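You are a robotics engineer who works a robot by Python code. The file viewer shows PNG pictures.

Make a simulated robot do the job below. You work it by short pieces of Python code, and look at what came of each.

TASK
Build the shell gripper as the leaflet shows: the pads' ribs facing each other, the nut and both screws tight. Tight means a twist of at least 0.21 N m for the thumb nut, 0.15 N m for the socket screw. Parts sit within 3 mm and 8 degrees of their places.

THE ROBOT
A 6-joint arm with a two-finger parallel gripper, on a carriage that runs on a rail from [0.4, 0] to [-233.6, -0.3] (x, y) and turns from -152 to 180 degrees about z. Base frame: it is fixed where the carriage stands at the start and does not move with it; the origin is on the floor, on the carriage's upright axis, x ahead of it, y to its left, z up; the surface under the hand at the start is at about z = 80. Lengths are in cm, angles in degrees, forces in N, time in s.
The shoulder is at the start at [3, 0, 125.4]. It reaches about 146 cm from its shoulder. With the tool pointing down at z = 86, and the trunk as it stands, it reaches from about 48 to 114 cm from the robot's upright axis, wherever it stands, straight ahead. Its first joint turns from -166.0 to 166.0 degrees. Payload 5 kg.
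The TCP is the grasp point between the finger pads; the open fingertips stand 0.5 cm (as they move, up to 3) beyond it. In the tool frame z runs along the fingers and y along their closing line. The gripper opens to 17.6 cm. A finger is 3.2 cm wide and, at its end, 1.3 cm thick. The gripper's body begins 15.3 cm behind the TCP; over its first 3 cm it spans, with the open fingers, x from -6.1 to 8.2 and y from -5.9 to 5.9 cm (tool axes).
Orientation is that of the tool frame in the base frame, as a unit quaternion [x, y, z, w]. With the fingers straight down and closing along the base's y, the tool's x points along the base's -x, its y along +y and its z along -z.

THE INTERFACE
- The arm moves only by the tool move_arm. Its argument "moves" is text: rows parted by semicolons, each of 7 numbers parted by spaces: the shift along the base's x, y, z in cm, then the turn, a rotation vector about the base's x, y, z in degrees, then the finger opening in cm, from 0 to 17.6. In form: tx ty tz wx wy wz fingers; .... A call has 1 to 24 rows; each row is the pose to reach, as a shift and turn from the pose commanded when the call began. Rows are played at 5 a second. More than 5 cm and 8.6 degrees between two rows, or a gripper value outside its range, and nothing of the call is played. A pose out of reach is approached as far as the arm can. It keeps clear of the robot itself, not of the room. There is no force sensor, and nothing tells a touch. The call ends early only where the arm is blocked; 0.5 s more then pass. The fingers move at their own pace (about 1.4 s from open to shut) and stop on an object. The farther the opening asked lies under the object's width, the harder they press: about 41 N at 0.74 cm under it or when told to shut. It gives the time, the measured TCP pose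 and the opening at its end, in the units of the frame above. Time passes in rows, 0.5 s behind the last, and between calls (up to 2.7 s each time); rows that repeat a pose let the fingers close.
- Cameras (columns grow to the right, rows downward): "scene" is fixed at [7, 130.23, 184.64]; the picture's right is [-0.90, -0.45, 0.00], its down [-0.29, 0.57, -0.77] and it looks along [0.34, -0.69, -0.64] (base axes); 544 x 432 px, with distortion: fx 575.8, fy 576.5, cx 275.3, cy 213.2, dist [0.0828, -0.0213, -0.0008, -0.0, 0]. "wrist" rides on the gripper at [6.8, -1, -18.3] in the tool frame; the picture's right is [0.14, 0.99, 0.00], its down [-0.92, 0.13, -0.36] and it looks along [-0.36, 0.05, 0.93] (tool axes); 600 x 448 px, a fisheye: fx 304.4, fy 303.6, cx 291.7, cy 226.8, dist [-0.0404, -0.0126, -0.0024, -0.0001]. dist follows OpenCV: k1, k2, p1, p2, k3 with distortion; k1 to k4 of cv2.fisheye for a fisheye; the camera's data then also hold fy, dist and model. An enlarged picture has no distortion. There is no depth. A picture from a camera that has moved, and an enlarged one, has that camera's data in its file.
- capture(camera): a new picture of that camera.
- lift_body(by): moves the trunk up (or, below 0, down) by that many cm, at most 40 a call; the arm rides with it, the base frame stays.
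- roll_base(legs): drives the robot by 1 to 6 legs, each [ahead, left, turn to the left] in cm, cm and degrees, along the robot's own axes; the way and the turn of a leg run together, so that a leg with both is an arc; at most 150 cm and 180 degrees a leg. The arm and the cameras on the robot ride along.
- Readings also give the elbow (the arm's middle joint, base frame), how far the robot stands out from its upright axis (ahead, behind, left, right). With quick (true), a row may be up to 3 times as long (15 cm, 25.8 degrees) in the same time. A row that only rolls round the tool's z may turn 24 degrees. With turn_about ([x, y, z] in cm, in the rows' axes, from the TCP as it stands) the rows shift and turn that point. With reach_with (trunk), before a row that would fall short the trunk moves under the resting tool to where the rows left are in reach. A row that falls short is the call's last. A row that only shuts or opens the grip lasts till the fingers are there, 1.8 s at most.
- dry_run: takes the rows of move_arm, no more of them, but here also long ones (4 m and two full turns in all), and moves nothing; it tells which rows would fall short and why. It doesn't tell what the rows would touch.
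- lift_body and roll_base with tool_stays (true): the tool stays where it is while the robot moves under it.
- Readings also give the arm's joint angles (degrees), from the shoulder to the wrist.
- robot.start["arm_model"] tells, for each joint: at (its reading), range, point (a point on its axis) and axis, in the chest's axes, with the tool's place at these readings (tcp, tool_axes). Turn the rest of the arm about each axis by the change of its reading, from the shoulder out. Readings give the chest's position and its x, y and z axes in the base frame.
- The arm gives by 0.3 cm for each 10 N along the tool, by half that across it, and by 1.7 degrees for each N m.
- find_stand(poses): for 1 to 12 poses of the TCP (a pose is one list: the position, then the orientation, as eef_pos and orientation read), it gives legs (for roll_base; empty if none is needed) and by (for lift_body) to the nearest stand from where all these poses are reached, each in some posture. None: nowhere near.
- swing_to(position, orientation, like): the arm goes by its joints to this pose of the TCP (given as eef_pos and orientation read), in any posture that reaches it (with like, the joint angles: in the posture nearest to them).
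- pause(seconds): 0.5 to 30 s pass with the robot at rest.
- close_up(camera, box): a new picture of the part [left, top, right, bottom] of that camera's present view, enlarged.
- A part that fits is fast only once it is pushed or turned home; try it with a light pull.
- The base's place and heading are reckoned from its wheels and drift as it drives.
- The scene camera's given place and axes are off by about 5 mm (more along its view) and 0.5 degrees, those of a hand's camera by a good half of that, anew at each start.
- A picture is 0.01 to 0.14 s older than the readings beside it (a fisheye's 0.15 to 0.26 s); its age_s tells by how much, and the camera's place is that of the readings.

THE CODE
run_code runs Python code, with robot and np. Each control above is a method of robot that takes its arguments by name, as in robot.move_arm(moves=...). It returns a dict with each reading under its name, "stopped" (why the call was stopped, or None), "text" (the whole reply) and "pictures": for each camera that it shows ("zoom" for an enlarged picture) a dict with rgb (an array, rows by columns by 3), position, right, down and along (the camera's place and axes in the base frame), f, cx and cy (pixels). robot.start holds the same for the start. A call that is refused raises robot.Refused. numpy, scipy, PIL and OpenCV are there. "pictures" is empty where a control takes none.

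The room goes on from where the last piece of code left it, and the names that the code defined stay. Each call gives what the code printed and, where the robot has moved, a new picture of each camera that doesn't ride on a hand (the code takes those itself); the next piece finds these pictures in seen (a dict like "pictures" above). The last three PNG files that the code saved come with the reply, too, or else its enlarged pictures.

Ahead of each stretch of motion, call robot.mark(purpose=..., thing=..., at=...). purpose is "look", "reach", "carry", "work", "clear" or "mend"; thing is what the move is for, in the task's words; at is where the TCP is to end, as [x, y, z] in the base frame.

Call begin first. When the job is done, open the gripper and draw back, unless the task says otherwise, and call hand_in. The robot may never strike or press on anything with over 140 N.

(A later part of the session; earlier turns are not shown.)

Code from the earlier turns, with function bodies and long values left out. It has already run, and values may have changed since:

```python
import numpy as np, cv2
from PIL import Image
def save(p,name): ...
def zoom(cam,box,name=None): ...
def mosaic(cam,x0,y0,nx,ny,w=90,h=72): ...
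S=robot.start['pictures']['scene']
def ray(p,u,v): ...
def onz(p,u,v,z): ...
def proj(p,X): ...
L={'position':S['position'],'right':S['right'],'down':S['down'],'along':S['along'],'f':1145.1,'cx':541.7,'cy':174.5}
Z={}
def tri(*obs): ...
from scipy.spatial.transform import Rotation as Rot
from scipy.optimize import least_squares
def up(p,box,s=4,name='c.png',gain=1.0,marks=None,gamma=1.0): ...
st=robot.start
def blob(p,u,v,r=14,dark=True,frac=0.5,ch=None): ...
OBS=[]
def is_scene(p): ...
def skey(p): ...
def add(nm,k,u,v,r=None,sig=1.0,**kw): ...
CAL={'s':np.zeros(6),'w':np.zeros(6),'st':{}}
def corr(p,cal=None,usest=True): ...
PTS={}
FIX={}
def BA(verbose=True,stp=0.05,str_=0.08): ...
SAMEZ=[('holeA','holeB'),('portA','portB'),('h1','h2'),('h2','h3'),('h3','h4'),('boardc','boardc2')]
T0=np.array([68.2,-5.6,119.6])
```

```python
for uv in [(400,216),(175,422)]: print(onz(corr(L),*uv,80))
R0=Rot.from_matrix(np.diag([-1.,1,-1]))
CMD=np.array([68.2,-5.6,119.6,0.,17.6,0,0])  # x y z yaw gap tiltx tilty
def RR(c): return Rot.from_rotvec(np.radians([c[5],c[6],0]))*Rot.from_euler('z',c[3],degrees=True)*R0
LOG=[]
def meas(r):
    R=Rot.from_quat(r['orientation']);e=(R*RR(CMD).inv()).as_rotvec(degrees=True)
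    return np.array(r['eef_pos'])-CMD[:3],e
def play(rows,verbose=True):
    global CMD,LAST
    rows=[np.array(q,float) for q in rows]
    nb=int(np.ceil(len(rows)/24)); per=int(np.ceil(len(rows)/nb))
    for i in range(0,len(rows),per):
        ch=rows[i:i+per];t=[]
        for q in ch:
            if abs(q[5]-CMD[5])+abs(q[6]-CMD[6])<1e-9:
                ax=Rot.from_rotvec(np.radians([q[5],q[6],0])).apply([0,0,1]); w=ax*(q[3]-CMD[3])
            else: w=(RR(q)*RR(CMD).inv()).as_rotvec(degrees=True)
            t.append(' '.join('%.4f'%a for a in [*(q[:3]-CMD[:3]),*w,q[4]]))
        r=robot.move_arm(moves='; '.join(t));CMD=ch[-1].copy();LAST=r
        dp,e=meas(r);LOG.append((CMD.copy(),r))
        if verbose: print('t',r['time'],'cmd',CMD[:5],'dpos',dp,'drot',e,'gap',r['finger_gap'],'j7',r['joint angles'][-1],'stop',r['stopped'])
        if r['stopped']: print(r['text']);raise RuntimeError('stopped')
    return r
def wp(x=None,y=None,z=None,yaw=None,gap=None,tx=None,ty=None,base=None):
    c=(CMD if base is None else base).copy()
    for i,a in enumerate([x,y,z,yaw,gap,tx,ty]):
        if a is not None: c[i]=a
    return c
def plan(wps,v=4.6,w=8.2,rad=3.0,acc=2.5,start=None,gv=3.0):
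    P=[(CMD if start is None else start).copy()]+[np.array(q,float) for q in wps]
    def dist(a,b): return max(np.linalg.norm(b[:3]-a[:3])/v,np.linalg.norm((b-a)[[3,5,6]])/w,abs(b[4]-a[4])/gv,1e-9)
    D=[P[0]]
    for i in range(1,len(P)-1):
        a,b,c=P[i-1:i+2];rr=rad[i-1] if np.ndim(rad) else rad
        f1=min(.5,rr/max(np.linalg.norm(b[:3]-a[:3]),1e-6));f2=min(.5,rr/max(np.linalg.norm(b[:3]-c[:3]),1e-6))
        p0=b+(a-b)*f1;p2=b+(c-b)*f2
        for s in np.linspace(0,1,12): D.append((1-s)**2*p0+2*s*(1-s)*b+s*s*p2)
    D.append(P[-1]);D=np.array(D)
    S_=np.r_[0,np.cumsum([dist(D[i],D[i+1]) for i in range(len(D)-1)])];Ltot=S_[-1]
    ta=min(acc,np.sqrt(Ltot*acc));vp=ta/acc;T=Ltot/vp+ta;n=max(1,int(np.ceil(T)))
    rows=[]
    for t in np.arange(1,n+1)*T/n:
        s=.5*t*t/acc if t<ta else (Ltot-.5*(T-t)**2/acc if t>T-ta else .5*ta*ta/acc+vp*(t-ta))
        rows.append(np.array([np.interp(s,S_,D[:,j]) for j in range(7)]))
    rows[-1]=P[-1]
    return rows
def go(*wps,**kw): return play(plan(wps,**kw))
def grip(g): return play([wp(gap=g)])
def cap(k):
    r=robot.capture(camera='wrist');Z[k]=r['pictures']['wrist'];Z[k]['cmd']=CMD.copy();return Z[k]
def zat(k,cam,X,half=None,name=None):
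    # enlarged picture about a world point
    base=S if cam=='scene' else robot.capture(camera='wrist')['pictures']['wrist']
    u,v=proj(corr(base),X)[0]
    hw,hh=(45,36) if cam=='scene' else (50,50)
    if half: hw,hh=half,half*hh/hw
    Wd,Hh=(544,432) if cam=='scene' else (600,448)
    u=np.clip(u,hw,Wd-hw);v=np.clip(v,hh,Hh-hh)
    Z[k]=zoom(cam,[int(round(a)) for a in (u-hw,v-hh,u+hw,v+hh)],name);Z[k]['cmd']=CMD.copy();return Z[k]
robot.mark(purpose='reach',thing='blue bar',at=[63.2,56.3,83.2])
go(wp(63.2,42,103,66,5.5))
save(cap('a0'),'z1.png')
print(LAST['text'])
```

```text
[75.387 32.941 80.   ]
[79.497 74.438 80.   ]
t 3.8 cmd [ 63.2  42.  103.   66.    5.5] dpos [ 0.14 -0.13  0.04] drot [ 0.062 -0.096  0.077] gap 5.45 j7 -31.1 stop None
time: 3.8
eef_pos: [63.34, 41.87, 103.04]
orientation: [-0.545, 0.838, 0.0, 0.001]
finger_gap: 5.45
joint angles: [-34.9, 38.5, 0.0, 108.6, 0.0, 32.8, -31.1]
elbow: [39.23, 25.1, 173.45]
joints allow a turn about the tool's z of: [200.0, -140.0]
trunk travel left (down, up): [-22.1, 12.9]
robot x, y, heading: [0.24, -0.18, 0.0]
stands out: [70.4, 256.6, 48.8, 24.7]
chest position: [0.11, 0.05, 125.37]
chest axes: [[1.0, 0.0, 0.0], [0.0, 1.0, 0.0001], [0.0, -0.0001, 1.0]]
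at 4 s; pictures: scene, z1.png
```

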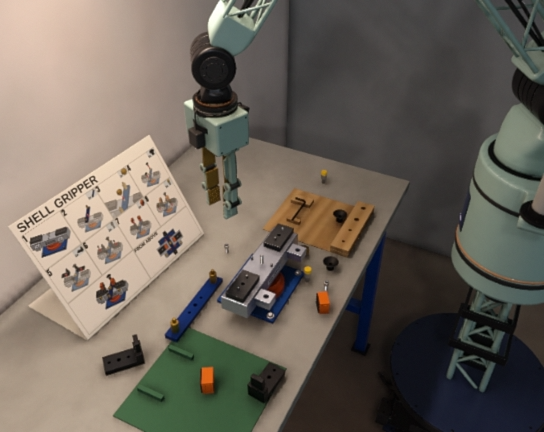

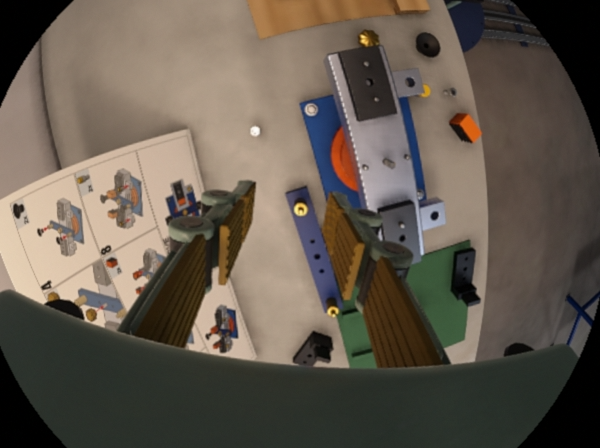

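```python
Z['a_A']=zoom('wrist',[340,25,460,125],'z1.png')
Z['a_B']=zoom('wrist',[350,140,460,260],'z2.png')
Z['a_bar']=zoom('wrist',[245,175,375,325],'z3.png')
for k in ['a_A','a_B','a_bar']:
    print(k,Z[k]['f'],{n:np.round(proj(corr(Z[k]),PTS[n])[0]).tolist() for n in ['holeA','holeB','portA','portB','bar0','bar1','bar2']})
```

```text
a_A 932.6 {'holeA': [116.0, 422.0], 'holeB': [203.0, 960.0], 'portA': [273.0, 400.0], 'portB': [325.0, 884.0], 'bar0': [-75.0, 1014.0], 'bar1': [-90.0, 966.0], 'bar2': [-60.0, 1059.0]}
a_B 1296.0 {'holeA': [128.0, -253.0], 'holeB': [250.0, 494.0], 'portA': [347.0, -283.0], 'portB': [419.0, 389.0], 'bar0': [-137.0, 569.0], 'bar1': [-158.0, 503.0], 'bar2': [-116.0, 632.0]}
a_bar 1142.4 {'holeA': [557.0, -407.0], 'holeB': [664.0, 252.0], 'portA': [750.0, -433.0], 'portB': [813.0, 159.0], 'bar0': [324.0, 318.0], 'bar1': [305.0, 260.0], 'bar2': [342.0, 374.0]}
at 4 s; pictures: z1.png, z2.png, z3.png
```

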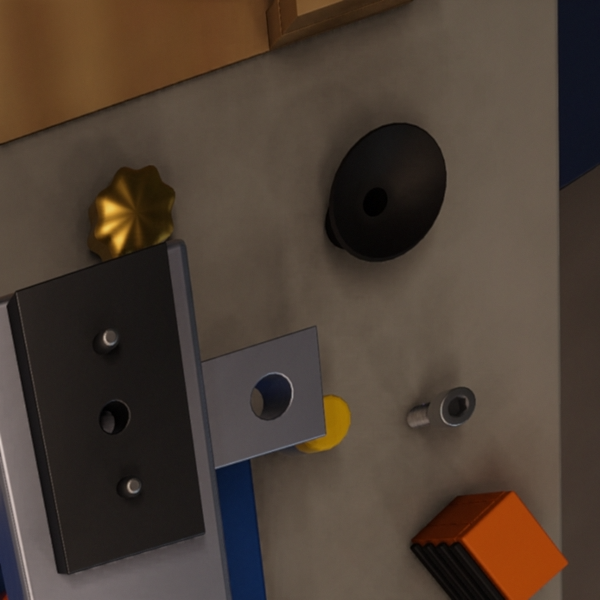

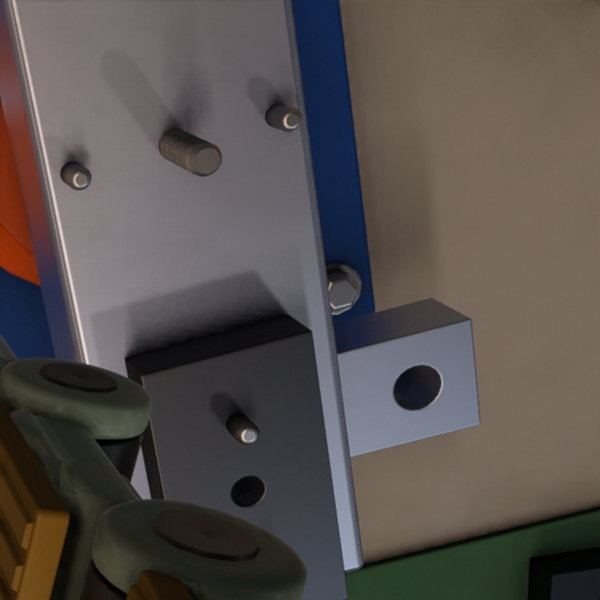

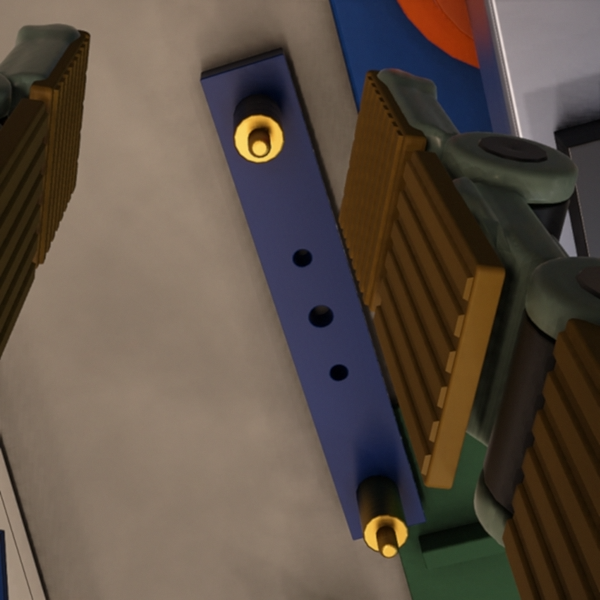

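```python
Z['a_f']=zoom('scene',[180,150,270,222],'z1.png')
Z['a_jB']=zoom('wrist',[420,230,510,320],'z2.png')
Z['a_jA']=zoom('wrist',[270,295,370,375],'z3.png')
```

```text
at 4 s; pictures: z1.png, z2.png, z3.png
```

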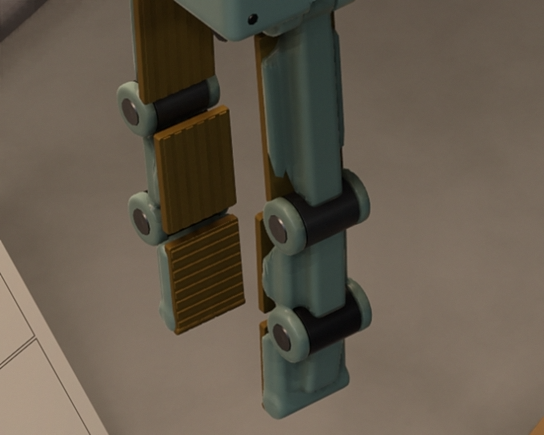

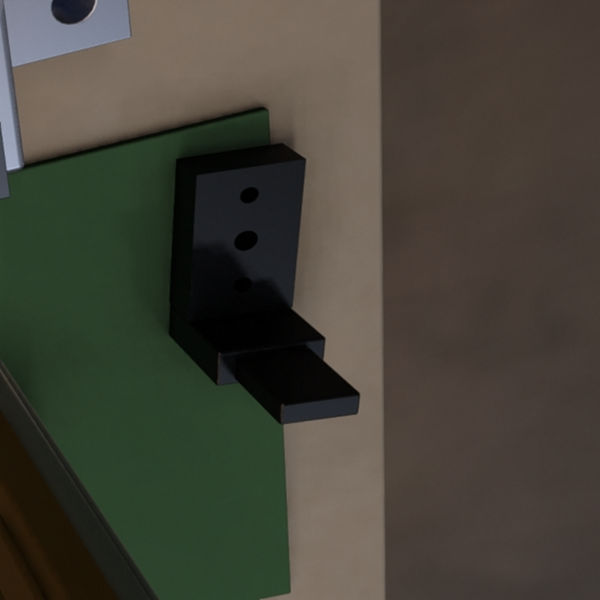

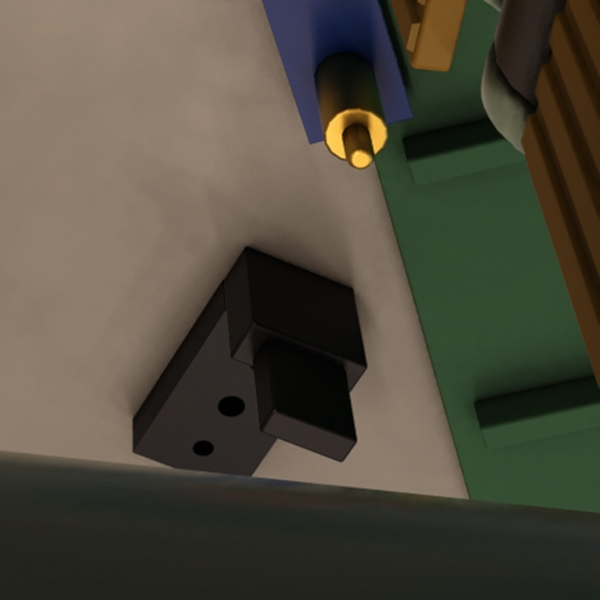

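```python
from scipy.ndimage import map_coordinates,gaussian_filter
def circ(k,u,v,z,r,win=3.0,arc=None,pol=0,fixr=False,it=4,show=None):
    p=corr(Z[k]);im=gaussian_filter(np.sqrt(p['rgb'].astype(float)),(0.7,0.7,0))
    c=onz(p,u,v,z);x=np.array([c[0],c[1],r]);th=np.linspace(0,2*np.pi,72,endpoint=False)
    if arc is not None: th=np.radians(np.linspace(arc[0],arc[1],60))
    def pts(x): return proj(p,np.stack([x[0]+x[2]*np.cos(th),x[1]+x[2]*np.sin(th),z+0*th],1))
    for i in range(it):
        P=pts(x);t=np.gradient(P,axis=0);n=np.stack([t[:,1],-t[:,0]],1);n/=np.linalg.norm(n,axis=1)[:,None]
        cc=proj(p,[x[0],x[1],z])[0];n*=np.sign(((P-cc)*n).sum(1))[:,None]
        w_=win if i<2 else win*.6
        s=np.arange(-w_,w_+.01,.1);Q=P[:,None]+n[:,None]*s[None,:,None]
        V=np.stack([map_coordinates(im[...,ch],[Q[...,1],Q[...,0]],order=3 ,mode='nearest') for ch in range(3)],-1)
        G=np.gradient(V,axis=1);g=np.linalg.norm(G,axis=2) if pol==0 else pol*G.sum(2)
        j=g.argmax(1);E=Q[np.arange(len(th)),j];ok=((j>0)&(j<len(s)-1)).astype(float)
        f=lambda y:np.r_[((pts(y)-E)*n).sum(1)*ok,(y[2]-r)*(1000 if fixr else 0.1)]
        x=least_squares(f,x,loss='cauchy',f_scale=.5).x
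    cc=proj(p,[x[0],x[1],z])[0]
    if show is not None:
        R_=int(np.abs(pts(x)-cc).max()*1.6+4);x0,y0=max(int(cc[0])-R_,0),max(int(cc[1])-R_,0);s=200/(2*R_)
        a=cv2.warpAffine(np.clip(255*(p['rgb']/255.)**.6,0,255).astype(np.uint8),np.array([[s,0,-x0*s],[0,s,-y0*s]]),(200,200),flags=cv2.INTER_CUBIC)
        for q in pts(x)[::3]: cv2.circle(a,(int(round((q[0]-x0)*s)),int(round((q[1]-y0)*s))),1,(0,255,0),-1)
        cv2.putText(a,k,(2,12),0,.4,(255,255,0));show.append(a)
    return cc,x
def sheet(l,name='sheet.png',n=6):
    l=list(l)+[np.zeros_like(l[0])]*((-len(l))%n if len(l)>n else 0)
    Image.fromarray(np.vstack([np.hstack(l[i:i+n]) for i in range(0,len(l),n)])).save(name)
SH=[]
def addc(nm,k,u,v,z,r,sig=0.7,**kw):
    cc,x=circ(k,u,v,z,r,show=SH,**kw)
    OBS[:]=[o for o in OBS if not(o[0]==nm and o[1]==k)]
    OBS.append((nm,k,cc[0],cc[1],sig));print(nm,k,cc,x)
addc('holeA','a_A',114,417,89.9,.45,pol=1);addc('portA','a_A',271,396,87.8,.65)
addc('holeB','a_B',248,492,89.9,.45,pol=1);addc('portB','a_B',418,387,87.8,.65)
addc('bar0','a_bar',321,316,81.1,.45,pol=1);addc('bar1','a_bar',302,258,81.1,.35,pol=1);addc('bar2','a_bar',339,373,81.1,.35,pol=1)
sheet(SH)
zat('s_A','scene',[50.5,37,88],name='z1.png');zat('s_B','scene',[50.5,49,88],name='z2.png')
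```

```text
holeA a_A [113.304 417.761] [52.376 33.852  0.443]
portA a_A [270.236 397.016] [46.884 34.571  0.65 ]
holeB a_B [247.234 491.071] [52.389 52.332  0.443]
portB a_B [416.791 387.312] [46.869 51.642  0.645]
bar0 a_bar [320.558 315.779] [63.339 56.176  0.48 ]
bar1 a_bar [301.944 257.54 ] [63.404 53.529  0.363]
bar2 a_bar [338.528 372.236] [63.275 58.849  0.356]
at 4 s; pictures: sheet.png, z1.png, z2.png
```

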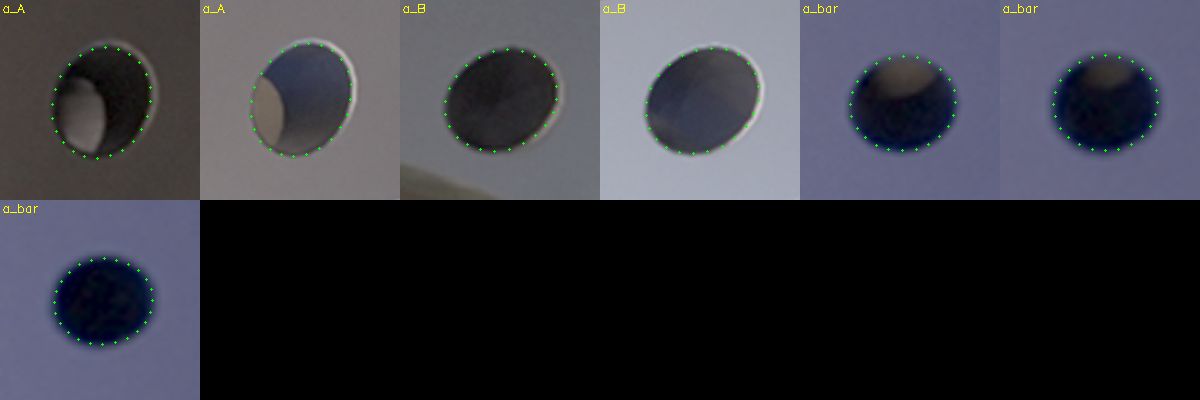

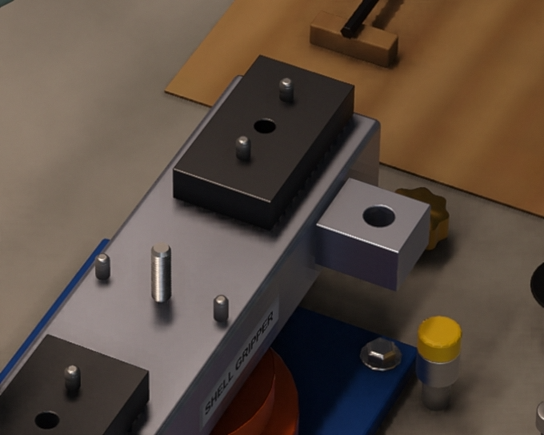

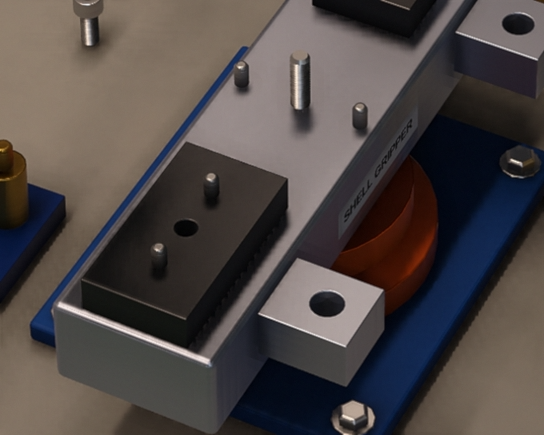

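```python
SH=[]
addc('holeA','s_A',265,126,89.9,.45,pol=1);addc('portA','s_A',379,215,87.8,.65);addc('holeB','s_B',186,228,89.9,.45,pol=1);addc('portB','s_B',328,303,87.8,.65)
addc('stud','a_B',207,160,90.8,.36,win=2.5)
def adds(k,d,sig=1.2):
    for n,(u,v) in d.items():
        OBS[:]=[o for o in OBS if not(o[0]==n and o[1]==k)]
        OBS.append((n,k,u,v,sig))
adds('s_A',dict(stud=(161,250),pinP=(103,257),pinM=(221,298),pAo=(286,81),pAi=(243,139),cA1=(262,55),cA2=(354,86),cA3=(271,204),cA4=(174,170),qA1=(430,204),qA2=(398,253)))
adds('s_B',dict(stud=(301,57),pinP=(241,64),pinM=(360,105),pBi=(211,177),pBo=(159,247),cB1=(189,142),cB2=(288,178),qB1=(384,290),qB2=(347,349)))
adds('a_A',dict(pAo=(110,338),pAi=(133,486),cA1=(18,292),cA2=(167,243),cA3=(205,533),cA4=(67,574),qA1=(316,325),qA2=(326,434)))
adds('a_B',dict(pinP=(80,180),pinM=(290,120),pBi=(250,436),qB1=(472,319),qB2=(480,424),cB2=(312,333),cB1=(142,376)))
adds('w1',dict(stud=(412,349),pinM=(406,282),pinP=(337,417),pAo=(147,308),pAi=(241,323),pBi=(576,376),qA2=(266,137),qA1=(191,125),cA2=(106,243),cA3=(295,271),cA4=(242,386)))
adds('wbar',dict(stud=(328,68),pinP=(257,133),pBi=(484,94),pBo=(571,107)))
adds('bar',dict(post1=(343,29),post2=(123,306)),1.5);adds('wbar',dict(post1=(164,320),post2=(483,357)),1.5);adds('a_bar',dict(post1=(260,149),post2=(390,550)),1.5)
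SAMEZ+=[('holeA','cA1'),('cA1','cA2'),('cA2','cA3'),('cA3','cA4'),('holeB','cB1'),('cB1','cB2'),('portA','qA1'),('qA1','qA2'),('portB','qB1'),('qB1','qB2'),('pinP','pinM'),('pAo','pAi'),('pAi','pBi'),('pBi','pBo')]
BA()
def tool(k,X,c=None):
    c=Z[k]['cmd'] if c is None else c
    return RR(c).inv().apply(np.array(X)-c[:3])
Mn=np.array([[0.1382,0.9904,0],[-0.9236,0.129,-0.3609],[-0.3575,0.0495,0.9326]]).T  # camera axes in the tool frame (nominal)
def toolpose(p):
    # measured tool pose that belongs to a wrist picture (with station correction)
    R=np.stack([p['right'],p['down'],p['along']],1)@Mn.T;U,_,Vt=np.linalg.svd(R);R=U@Vt
    o=np.array(p['position'])-R@CAMT
    if skey(p) in CAL['st']:
        e=CAL['st'][skey(p)];Re=Rot.from_rotvec(np.radians(e[3:])).as_matrix();c=np.array(p['position'])
        o=c+e[:3]+Re@(o-c);R=Re@R
    return o,R
p=Z['w1'];R=np.stack([p['right'],p['down'],p['along']],1)@Mn.T
print(R.T@(p['position']-np.array(st['eef_pos'])))
p=Z['a0'];R=np.stack([p['right'],p['down'],p['along']],1)@Mn.T
print(R.T@(p['position']-np.array(LAST['eef_pos'])))
sheet(SH)
```

```text
holeA s_A [264.391 126.132] [52.323 34.     0.418]
portA s_A [378.518 216.084] [46.791 34.693  0.634]
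holeB s_B [185.395 227.641] [52.321 52.433  0.434]
portB s_B [326.662 303.54 ] [46.787 51.72   0.644]
stud a_B [204.425 159.25 ] [52.381 43.053  0.395]
scene [ 0.175  0.061  0.489  0.404  0.5   -0.338] [0.323 0.33  0.396 0.115 0.127 0.115]
wrist [ 0.081  0.086 -0.166 -0.099 -0.013  0.184] [0.074 0.089 0.107 0.127 0.103 0.114]
  st [ 61.27  35.23 121.33] [-0.004  0.003 -0.007 -0.017  0.016  0.03 ]
  st [ 61.41  -6.52 137.79] [-0.    -0.002  0.011 -0.004 -0.028 -0.043]
bar0 [63.291 56.087 81.252] [0.13  0.152 0.164]
bar1 [63.363 53.483 81.189] [0.126 0.145 0.164]
bar2 [63.219 58.696 81.326] [0.133 0.159 0.164]
boardc [62.255 23.675 79.999] [0.15  0.158 0.198]
boardc2 [62.279  2.67  79.998] [0.153 0.163 0.198]
cA1 [54.462 29.921 89.938] [0.09  0.093 0.144]
cA2 [50.205 29.923 89.935] [0.09  0.092 0.144]
cA3 [50.179 37.847 89.932] [0.097 0.106 0.144]
cA4 [54.516 37.846 89.932] [0.097 0.105 0.144]
cB1 [54.504 48.302 89.945] [0.108 0.128 0.144]
cB2 [50.191 48.343 89.947] [0.109 0.13  0.145]
fL1 [ 66.611 -14.374 119.127] [0.07  0.076 0.086]
fL2 [ 69.789 -14.391 119.077] [0.073 0.077 0.085]
fR1 [ 66.626   3.191 119.102] [0.072 0.08  0.094]
fR2 [ 69.795   3.177 119.086] [0.076 0.08  0.093]
h1 [39.87   5.094 82.285] [0.103 0.095 0.165]
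h2 [39.875 10.585 82.285] [0.102 0.096 0.165]
h3 [39.879 15.575 82.285] [0.103 0.098 0.165]
h4 [39.881 20.57  82.284] [0.104 0.102 0.165]
holeA [52.399 33.866 89.941] [0.09  0.095 0.144]
holeB [52.403 52.278 89.943] [0.111 0.137 0.144]
keydot [55.92  13.124 81.858] [0.097 0.081 0.164]
pAi [52.404 35.853 90.822] [0.093 0.1   0.144]
pAo [52.395 31.88  90.822] [0.089 0.093 0.144]
pBi [52.39  50.287 90.821] [0.109 0.133 0.144]
pBo [52.394 54.274 90.821] [0.117 0.146 0.144]
pinM [49.805 43.047 89.338] [0.102 0.116 0.147]
pinP [54.992 43.056 89.335] [0.101 0.115 0.146]
portA [46.904 34.574 87.844] [0.094 0.1   0.15 ]
portB [46.893 51.58  87.846] [0.113 0.138 0.15 ]
post1 [63.503 47.504 84.945] [0.118 0.133 0.162]
post2 [63.035 64.473 85.361] [0.14  0.176 0.161]
qA1 [45.334 32.975 87.843] [0.096 0.1   0.15 ]
qA2 [45.317 36.139 87.843] [0.098 0.106 0.15 ]
qB1 [45.281 50.022 87.845] [0.115 0.137 0.15 ]
qB2 [45.281 53.178 87.843] [0.12  0.145 0.15 ]
stud [52.387 43.046 90.859] [0.099 0.113 0.146]
[  6.75  -0.92 -18.17]
[  6.844  -0.823 -18.313]
at 4 s; pictures: sheet.png
```

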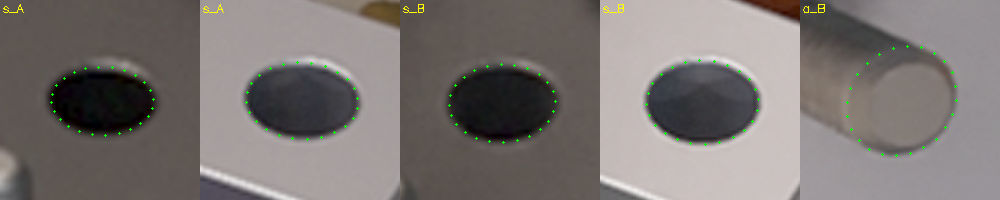

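```python
def T(*o): return tri(*[(corr(Z[k]),u,v) for k,u,v in o])
for a,b in [((245,302),(90,33)),((178,334),(77,190))]:
    X,e=T(('a_f',*a),('a_bar',*b));print(X,e,tool('a0',X))
def ontool(k,u,v,axis,val,c=None):
    p=corr(Z[k]);c=Z[k]['cmd'] if c is None else c
    o=RR(c).inv().apply(p['position']-c[:3]);d=RR(c).inv().apply(ray(p,u,v));return o+d*(val-o[axis])/d[axis]
c0=Z['a0']['cmd']
for uv in [(90,33),(77,190)]: print(ontool('a_bar',*uv,1,-2.75,c0))
for uv in [(369,71),(339,222)]: print(ontool('a_bar',*uv,1,2.75,c0))
for uv in [(245,302),(178,334),(238,215),(167,245)]: print('sc',ontool('a_f',*uv,1,-2.75,c0))
# bar corners
for a,b in [((402,77),(286,54)),((70,396),(353,540))]:
    X,e=T(('bar',*a),('a_bar',*b));print(X,e)
up(Z['a_f'],[100,150,400,435],3,'z1.png',gamma=.7)
up(Z['a_bar'],[0,0,450,280],3,'z2.png',gamma=.7)
up(Z['bar'],[250,0,450,150],5,'z3.png',gamma=.7);
```

```text
[ 65.098  39.322 100.113] [0.069, 0.069] [ 1.674 -2.823  2.887]
[ 66.354  42.266 100.151] [0.065, 0.065] [-1.526 -2.774  2.849]
[ 1.796 -2.75   2.603]
[-1.584 -2.75   3.123]
[1.524 2.75  3.711]
[-1.839  2.75   3.875]
sc [ 1.548 -2.75   2.759]
sc [-1.611 -2.75   2.764]
sc [ 1.482 -2.75  -1.494]
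sc [-1.781 -2.75  -1.616]
[61.917 45.596 81.037] [0.038, 0.038]
[64.555 66.622 81.528] [0.042, 0.042]
at 4 s; pictures: z1.png, z2.png, z3.png
```

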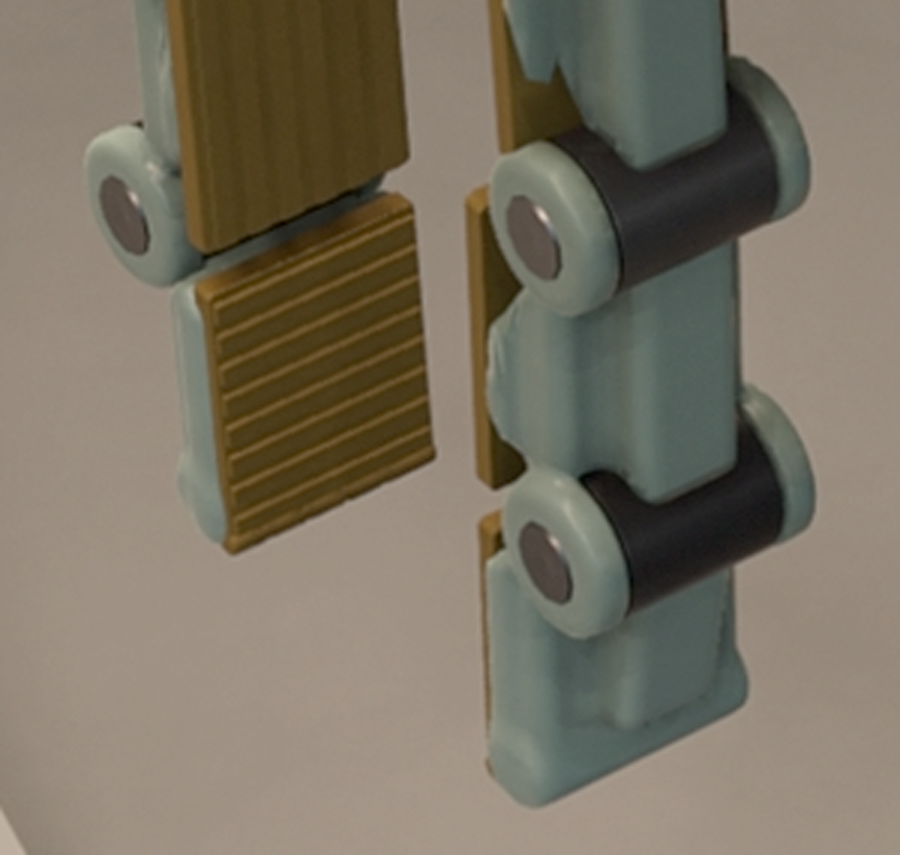

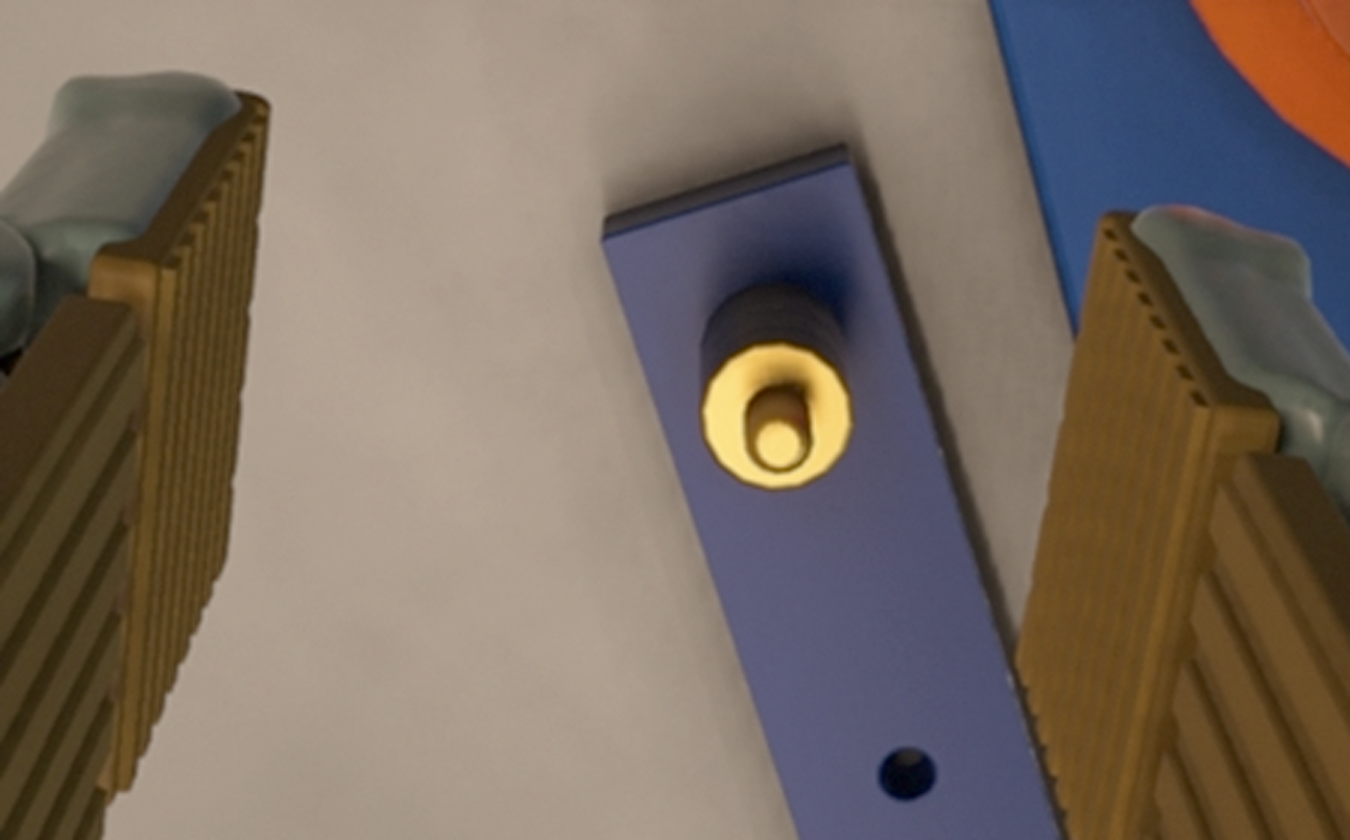

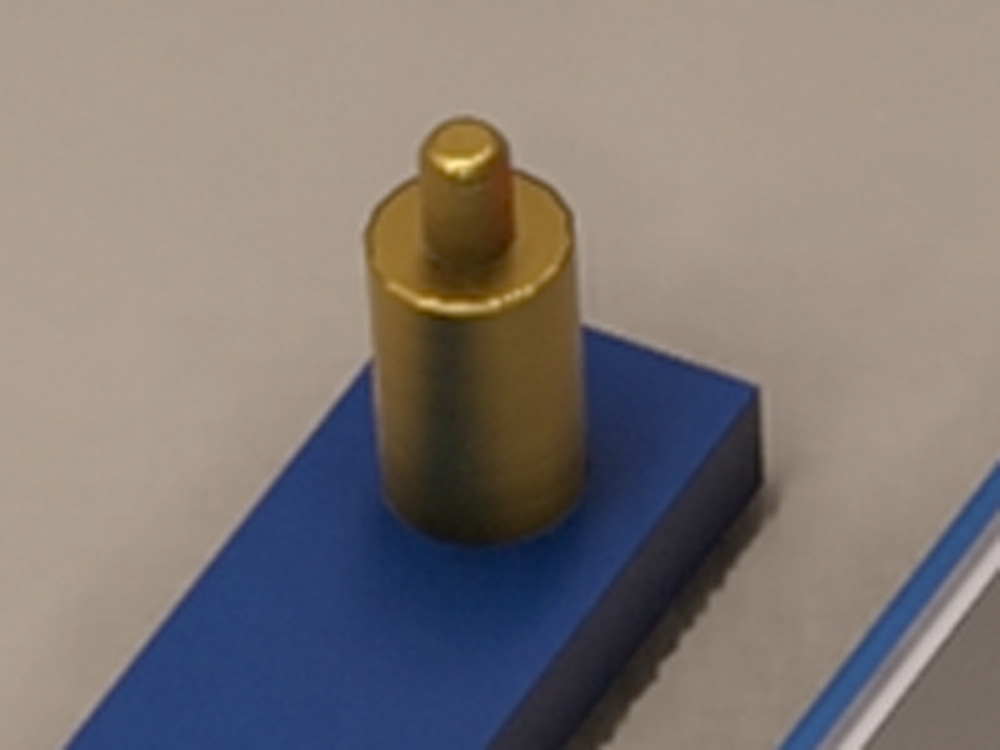

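```python
CAMT=np.array([6.85,-.92,-18.25])
go(wp(63.29,55.9,91,91.58,5.5,1.4,0),wp(63.29,56.04,83.38,91.58,5.0,1.4,0),rad=4)
save(cap('b0'),'z1.png')
zat('b_bar','wrist',PTS['bar0'],half=60,name='z2.png')
zat('b_s','scene',PTS['bar0']+[0,0,1],name='z3.png')
print({n:np.round(proj(corr(Z['b_bar']),PTS[n])[0],1).tolist() for n in ['bar0','bar1','bar2']})
```

```text
t 6.2 cmd [63.29 56.04 83.38 91.58  5.  ] dpos [ 0.    0.06 -0.08] drot [-0.026  0.262  0.044] gap 5.04 j7 -51.6 stop None
{'bar0': [298.2, 304.7], 'bar1': [323.3, 130.0], 'bar2': [275.2, 465.4]}
at 6 s; pictures: scene, z1.png, z2.png, z3.png
```

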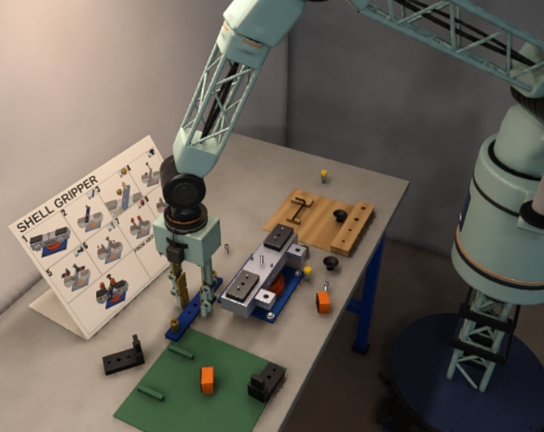

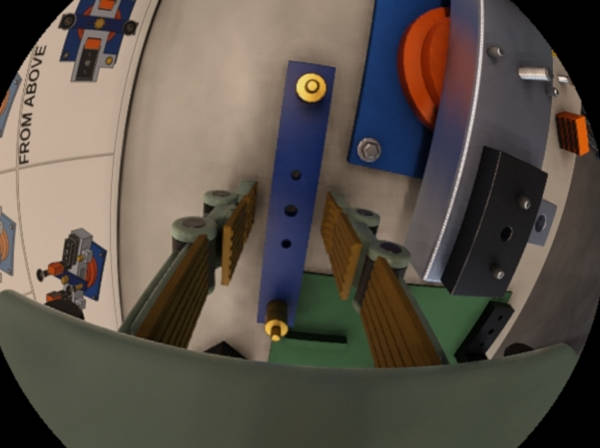

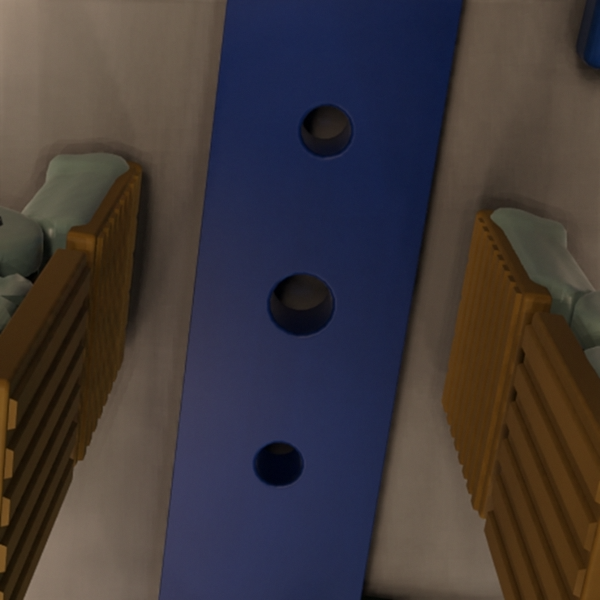

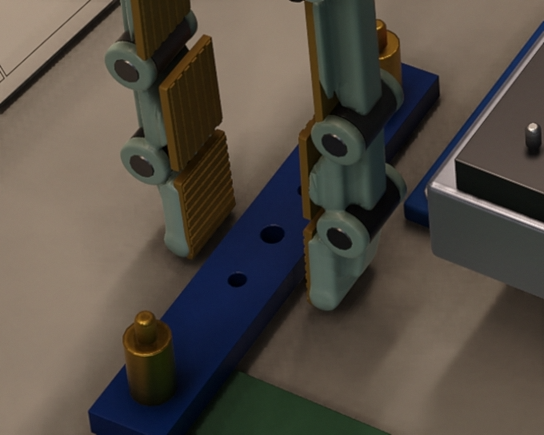

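```python
SH=[]
addc('bar0','b_bar',301,304,81.25,.45,sig=1,pol=1,win=4);addc('bar1','b_bar',326,130,81.19,.35,sig=1,pol=1,win=4);addc('bar2','b_bar',278,464,81.33,.35,sig=1,pol=1,win=4)
zat('b_B','wrist',[52.4,51,90],half=55,name='z1.png');zat('b_p','wrist',PTS['post1'],half=50,name='z2.png')
for k in ['b_B','b_p']: print({n:np.round(proj(corr(Z[k]),PTS[n])[0],1).tolist() for n in ['holeB','pBi','pBo','cB1','cB2','post1','stud']})
sheet(SH)
for uv in [(143,166),(124,358)]: print(ontool('b_bar',*uv,0,1.6 if uv[1]<200 else -1.6))
for uv in [(476,213),(442,402)]: print(ontool('b_bar',*uv,0,1.6 if uv[1]<250 else -1.6))
for a,b in [((235,210),(143,166)),((191,259),(124,358))]:
    X,e=T(('b_s',*a),('b_bar',*b));print(X,e,tool('b0',X))
```

```text
bar0 b_bar [300.744 304.024] [63.256 56.07   0.493]
bar1 b_bar [325.559 130.386] [63.33  53.483  0.382]
bar2 b_bar [278.021 463.953] [63.18  58.662  0.379]
{'holeB': [174.2, 375.7], 'pBi': [280.4, 289.0], 'pBo': [159.4, 491.9], 'cB1': [177.3, 136.5], 'cB2': [417.1, 183.4], 'post1': [-379.9, 6.0], 'stud': [617.2, -270.1]}
{'holeB': [1350.5, 1054.4], 'pBi': [1554.7, 887.8], 'pBo': [1322.0, 1277.7], 'cB1': [1356.3, 594.7], 'cB2': [1817.2, 684.8], 'post1': [285.5, 343.8], 'stud': [2201.8, -186.9]}
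[ 1.6   -2.505  2.774]
[-1.6   -2.539  3.237]
[1.6   2.418 2.622]
[-1.6    2.508  3.072]
[65.92  54.756 80.004] [0.05, 0.05] [ 1.438 -2.592  3.344]
[65.875 57.82  80.233] [0.105, 0.105] [-1.631 -2.631  3.19 ]
at 6 s; pictures: z1.png, z2.png, sheet.png
```

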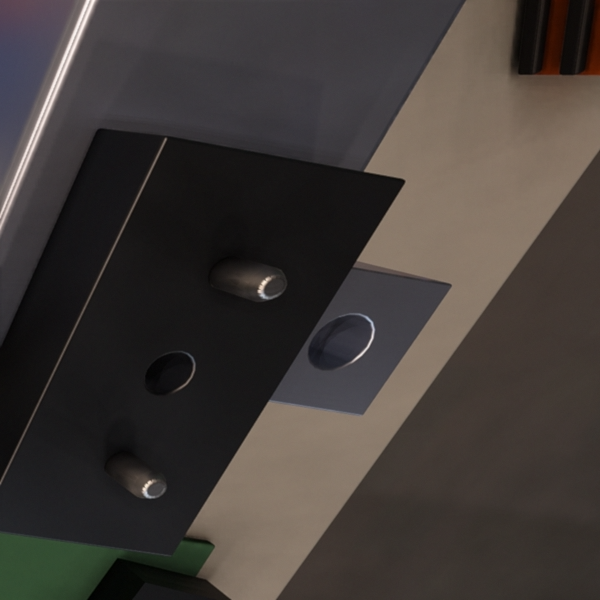

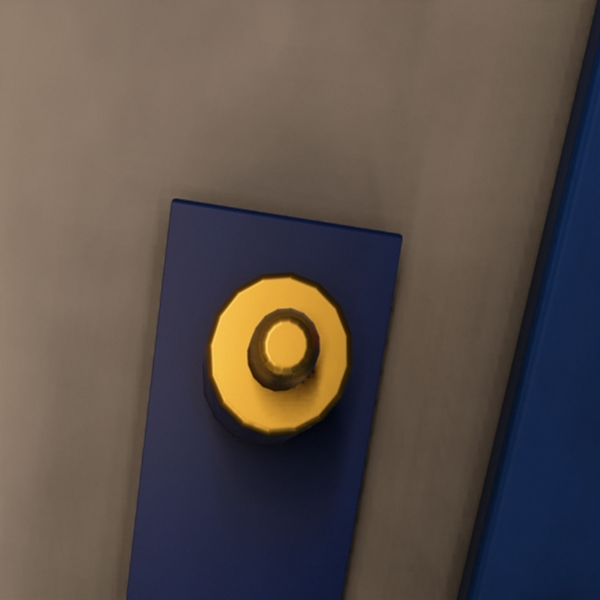

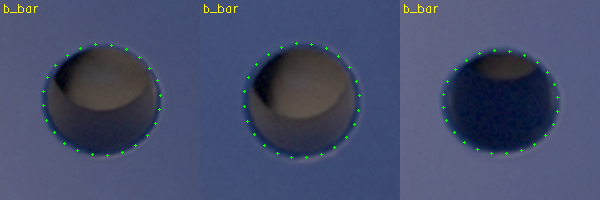

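```python
adds('b_B',dict(holeB=(170,373),pBi=(272,286),pBo=(156,488),cB1=(166,139),cB2=(405,181),portB=(342,342),qB1=(451,284),qB2=(363,415)),1.5)
adds('b_p',dict(post1=(286,343)),1.5)
def BAq(show=(),**kw):
    BA(verbose=False,**kw);print('scene',CAL['s'],'wrist',CAL['w'])
    for s_,e in CAL['st'].items():
        k=[k for k in Z if skey(Z[k])==s_ and 'cmd' in Z[k]]
        if k:
            c=Z[k[0]]['cmd'];q=corr(Z[k[0]]);Rc=RR(c).inv()
            Rt=Rc.as_matrix()@np.stack([q['right'],q['down'],q['along']],1)@Mn.T
            print(' ',k[0],e,'cam in cmd tool',Rc.apply(q['position']-c[:3]),Rot.from_matrix(Rt).as_rotvec(degrees=True))
    for n in show: print(n,PTS[n])
    for o in OBS:
        if o[0] in PTS:
            e=proj(corr(Z[o[1]]),PTS[o[0]])[0]-o[2:4]
            if np.linalg.norm(e)>2*o[4]: print('  big',o[0],o[1],e)
Z['w1']['cmd']=np.array([68.2,-5.6,119.6,0.,17.6,0,0])
BAq(['stud','pinP','pinM','holeA','holeB','bar0','bar1','bar2','post1','post2','boardc'],stp=.07,str_=.12)
```

```text
scene [ 0.195  0.234  0.305  0.439  0.502 -0.385] wrist [ 0.063  0.147 -0.171 -0.026  0.047  0.192]
  a0 [-0.018  0.027 -0.051 -0.013  0.02   0.069] cam in cmd tool [  6.887  -0.89  -18.492] [-0.037 -0.193 -0.007]
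  w1 [-0.022 -0.013 -0.009 -0.06  -0.062 -0.015] cam in cmd tool [  6.746  -0.861 -18.393] [-0.044 -0.075  0.176]
  b0 [ 0.009  0.008  0.072 -0.042  0.066 -0.078] cam in cmd tool [  6.666  -0.962 -18.364] [-0.415 -0.089  0.177]
stud [52.335 43.099 90.783]
pinP [54.942 43.108 89.258]
pinM [49.746 43.097 89.26 ]
holeA [52.352 33.899 89.863]
holeB [52.337 52.344 89.865]
bar0 [63.233 56.157 81.158]
bar1 [63.305 53.548 81.097]
bar2 [63.16  58.771 81.232]
post1 [63.471 47.518 84.886]
post2 [62.977 64.558 85.268]
boardc [62.221 23.69  79.921]
  big cB1 s_B [-2.453  0.071]
at 6 s; pictures: none, as the robot has not moved
```

```python
grip(2.3)
zat('c_bar','wrist',PTS['bar0'],half=60,name='z2.png')
zat('c_s','scene',PTS['bar0']+[0,0,1],name='z3.png')
```

```text
t 7.0 cmd [63.29 56.04 83.38 91.58  2.3 ] dpos [-0.02  0.05 -0.08] drot [-0.026  0.262  0.044] gap 3.2 j7 -51.7 stop None
at 7 s; pictures: scene, z2.png, z3.png
```

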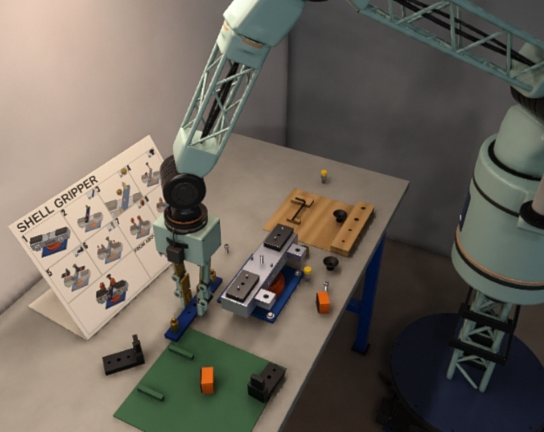

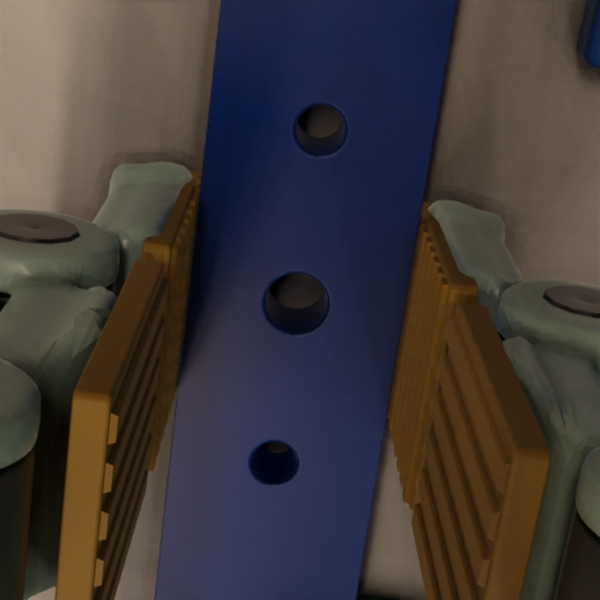

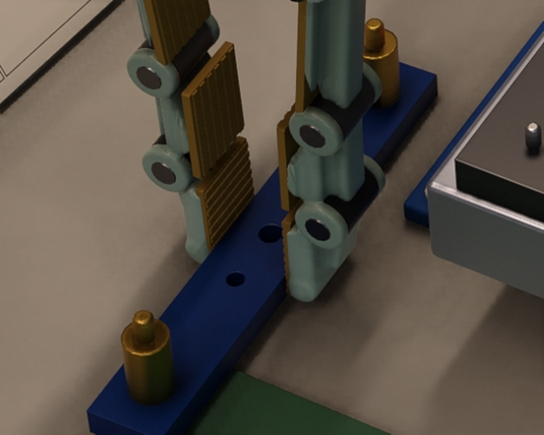

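```python
robot.mark(purpose='carry',thing='blue bar onto the stud and pins',at=[52.34,43.1,91.5])
go(wp(63.29,55.9,97.5),wp(52.34,43.1,97.5,0,None,0,0),wp(52.34,43.1,94.6,0,None,0,0),rad=[3.5,2])
save(cap('d0'),'z1.png')
zat('d_bar','wrist',CMD[:3]-[0,0,2.3],half=60,name='z2.png')
zat('d_s','scene',CMD[:3]-[0,0,2.3],name='z3.png')
```

```text
t 10.8 cmd [52.34 43.1  94.6   0.    2.3 ] dpos [ 0.1  -0.23  0.02] drot [-0.229  0.344  0.115] gap 3.2 j7 40.8 stop None
at 11 s; pictures: scene, z1.png, z2.png, z3.png
```

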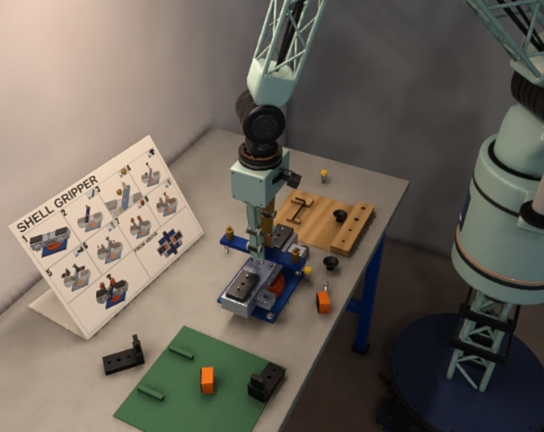

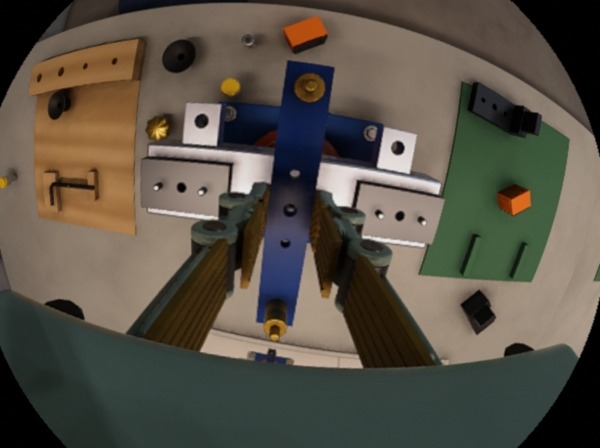

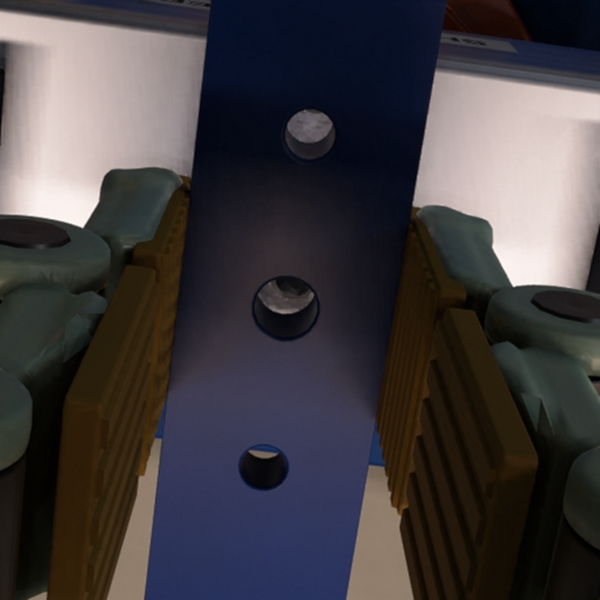

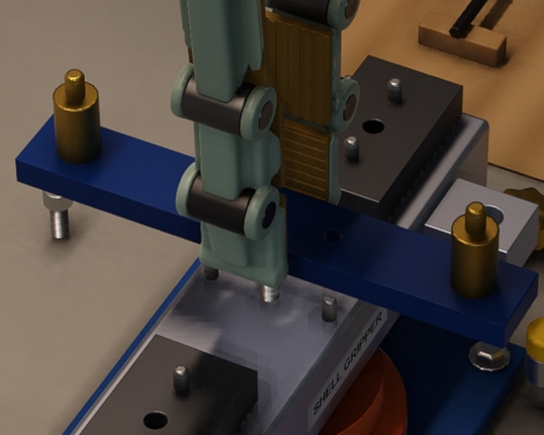

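```python
zat('d_A','wrist',[50,34.2,89],half=58,name='z1.png');zat('d_B','wrist',[50,52,89],half=58,name='z2.png')
def pr(k,names=None):
    p=corr(Z[k]);h,w=p['rgb'].shape[:2];o={}
    for n in (names or PTS):
        u,v=proj(p,PTS[n])[0]
        if 0<u<w and 0<v<h and np.dot(PTS[n]-p['position'],p['along'])>0: o[n]=(round(u,1),round(v,1))
    print(k,round(p['f']),o);return o
pr('d_A');pr('d_B');
```

```text
d_A 1212 {'holeA': (np.float64(313.0), np.float64(461.9)), 'portA': (np.float64(388.1), np.float64(167.4)), 'cA1': (np.float64(112.9), np.float64(536.1)), 'cA2': (np.float64(99.9), np.float64(318.9)), 'cA3': (np.float64(525.1), np.float64(376.2)), 'cA4': (np.float64(511.4), np.float64(590.1)), 'pAi': (np.float64(402.7), np.float64(487.3)), 'pAo': (np.float64(189.0), np.float64(458.4)), 'qA1': (np.float64(305.1), np.float64(67.1)), 'qA2': (np.float64(472.6), np.float64(91.3))}
d_B 1242 {'holeB': (np.float64(260.4), np.float64(448.8)), 'portB': (np.float64(264.7), np.float64(147.2)), 'cB1': (np.float64(41.8), np.float64(522.3)), 'cB2': (np.float64(89.6), np.float64(313.0)), 'pBi': (np.float64(174.7), np.float64(450.1)), 'pBo': (np.float64(378.3), np.float64(476.4)), 'qB1': (np.float64(208.2), np.float64(50.9)), 'qB2': (np.float64(367.5), np.float64(73.7))}
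at 11 s; pictures: z1.png, z2.png
```

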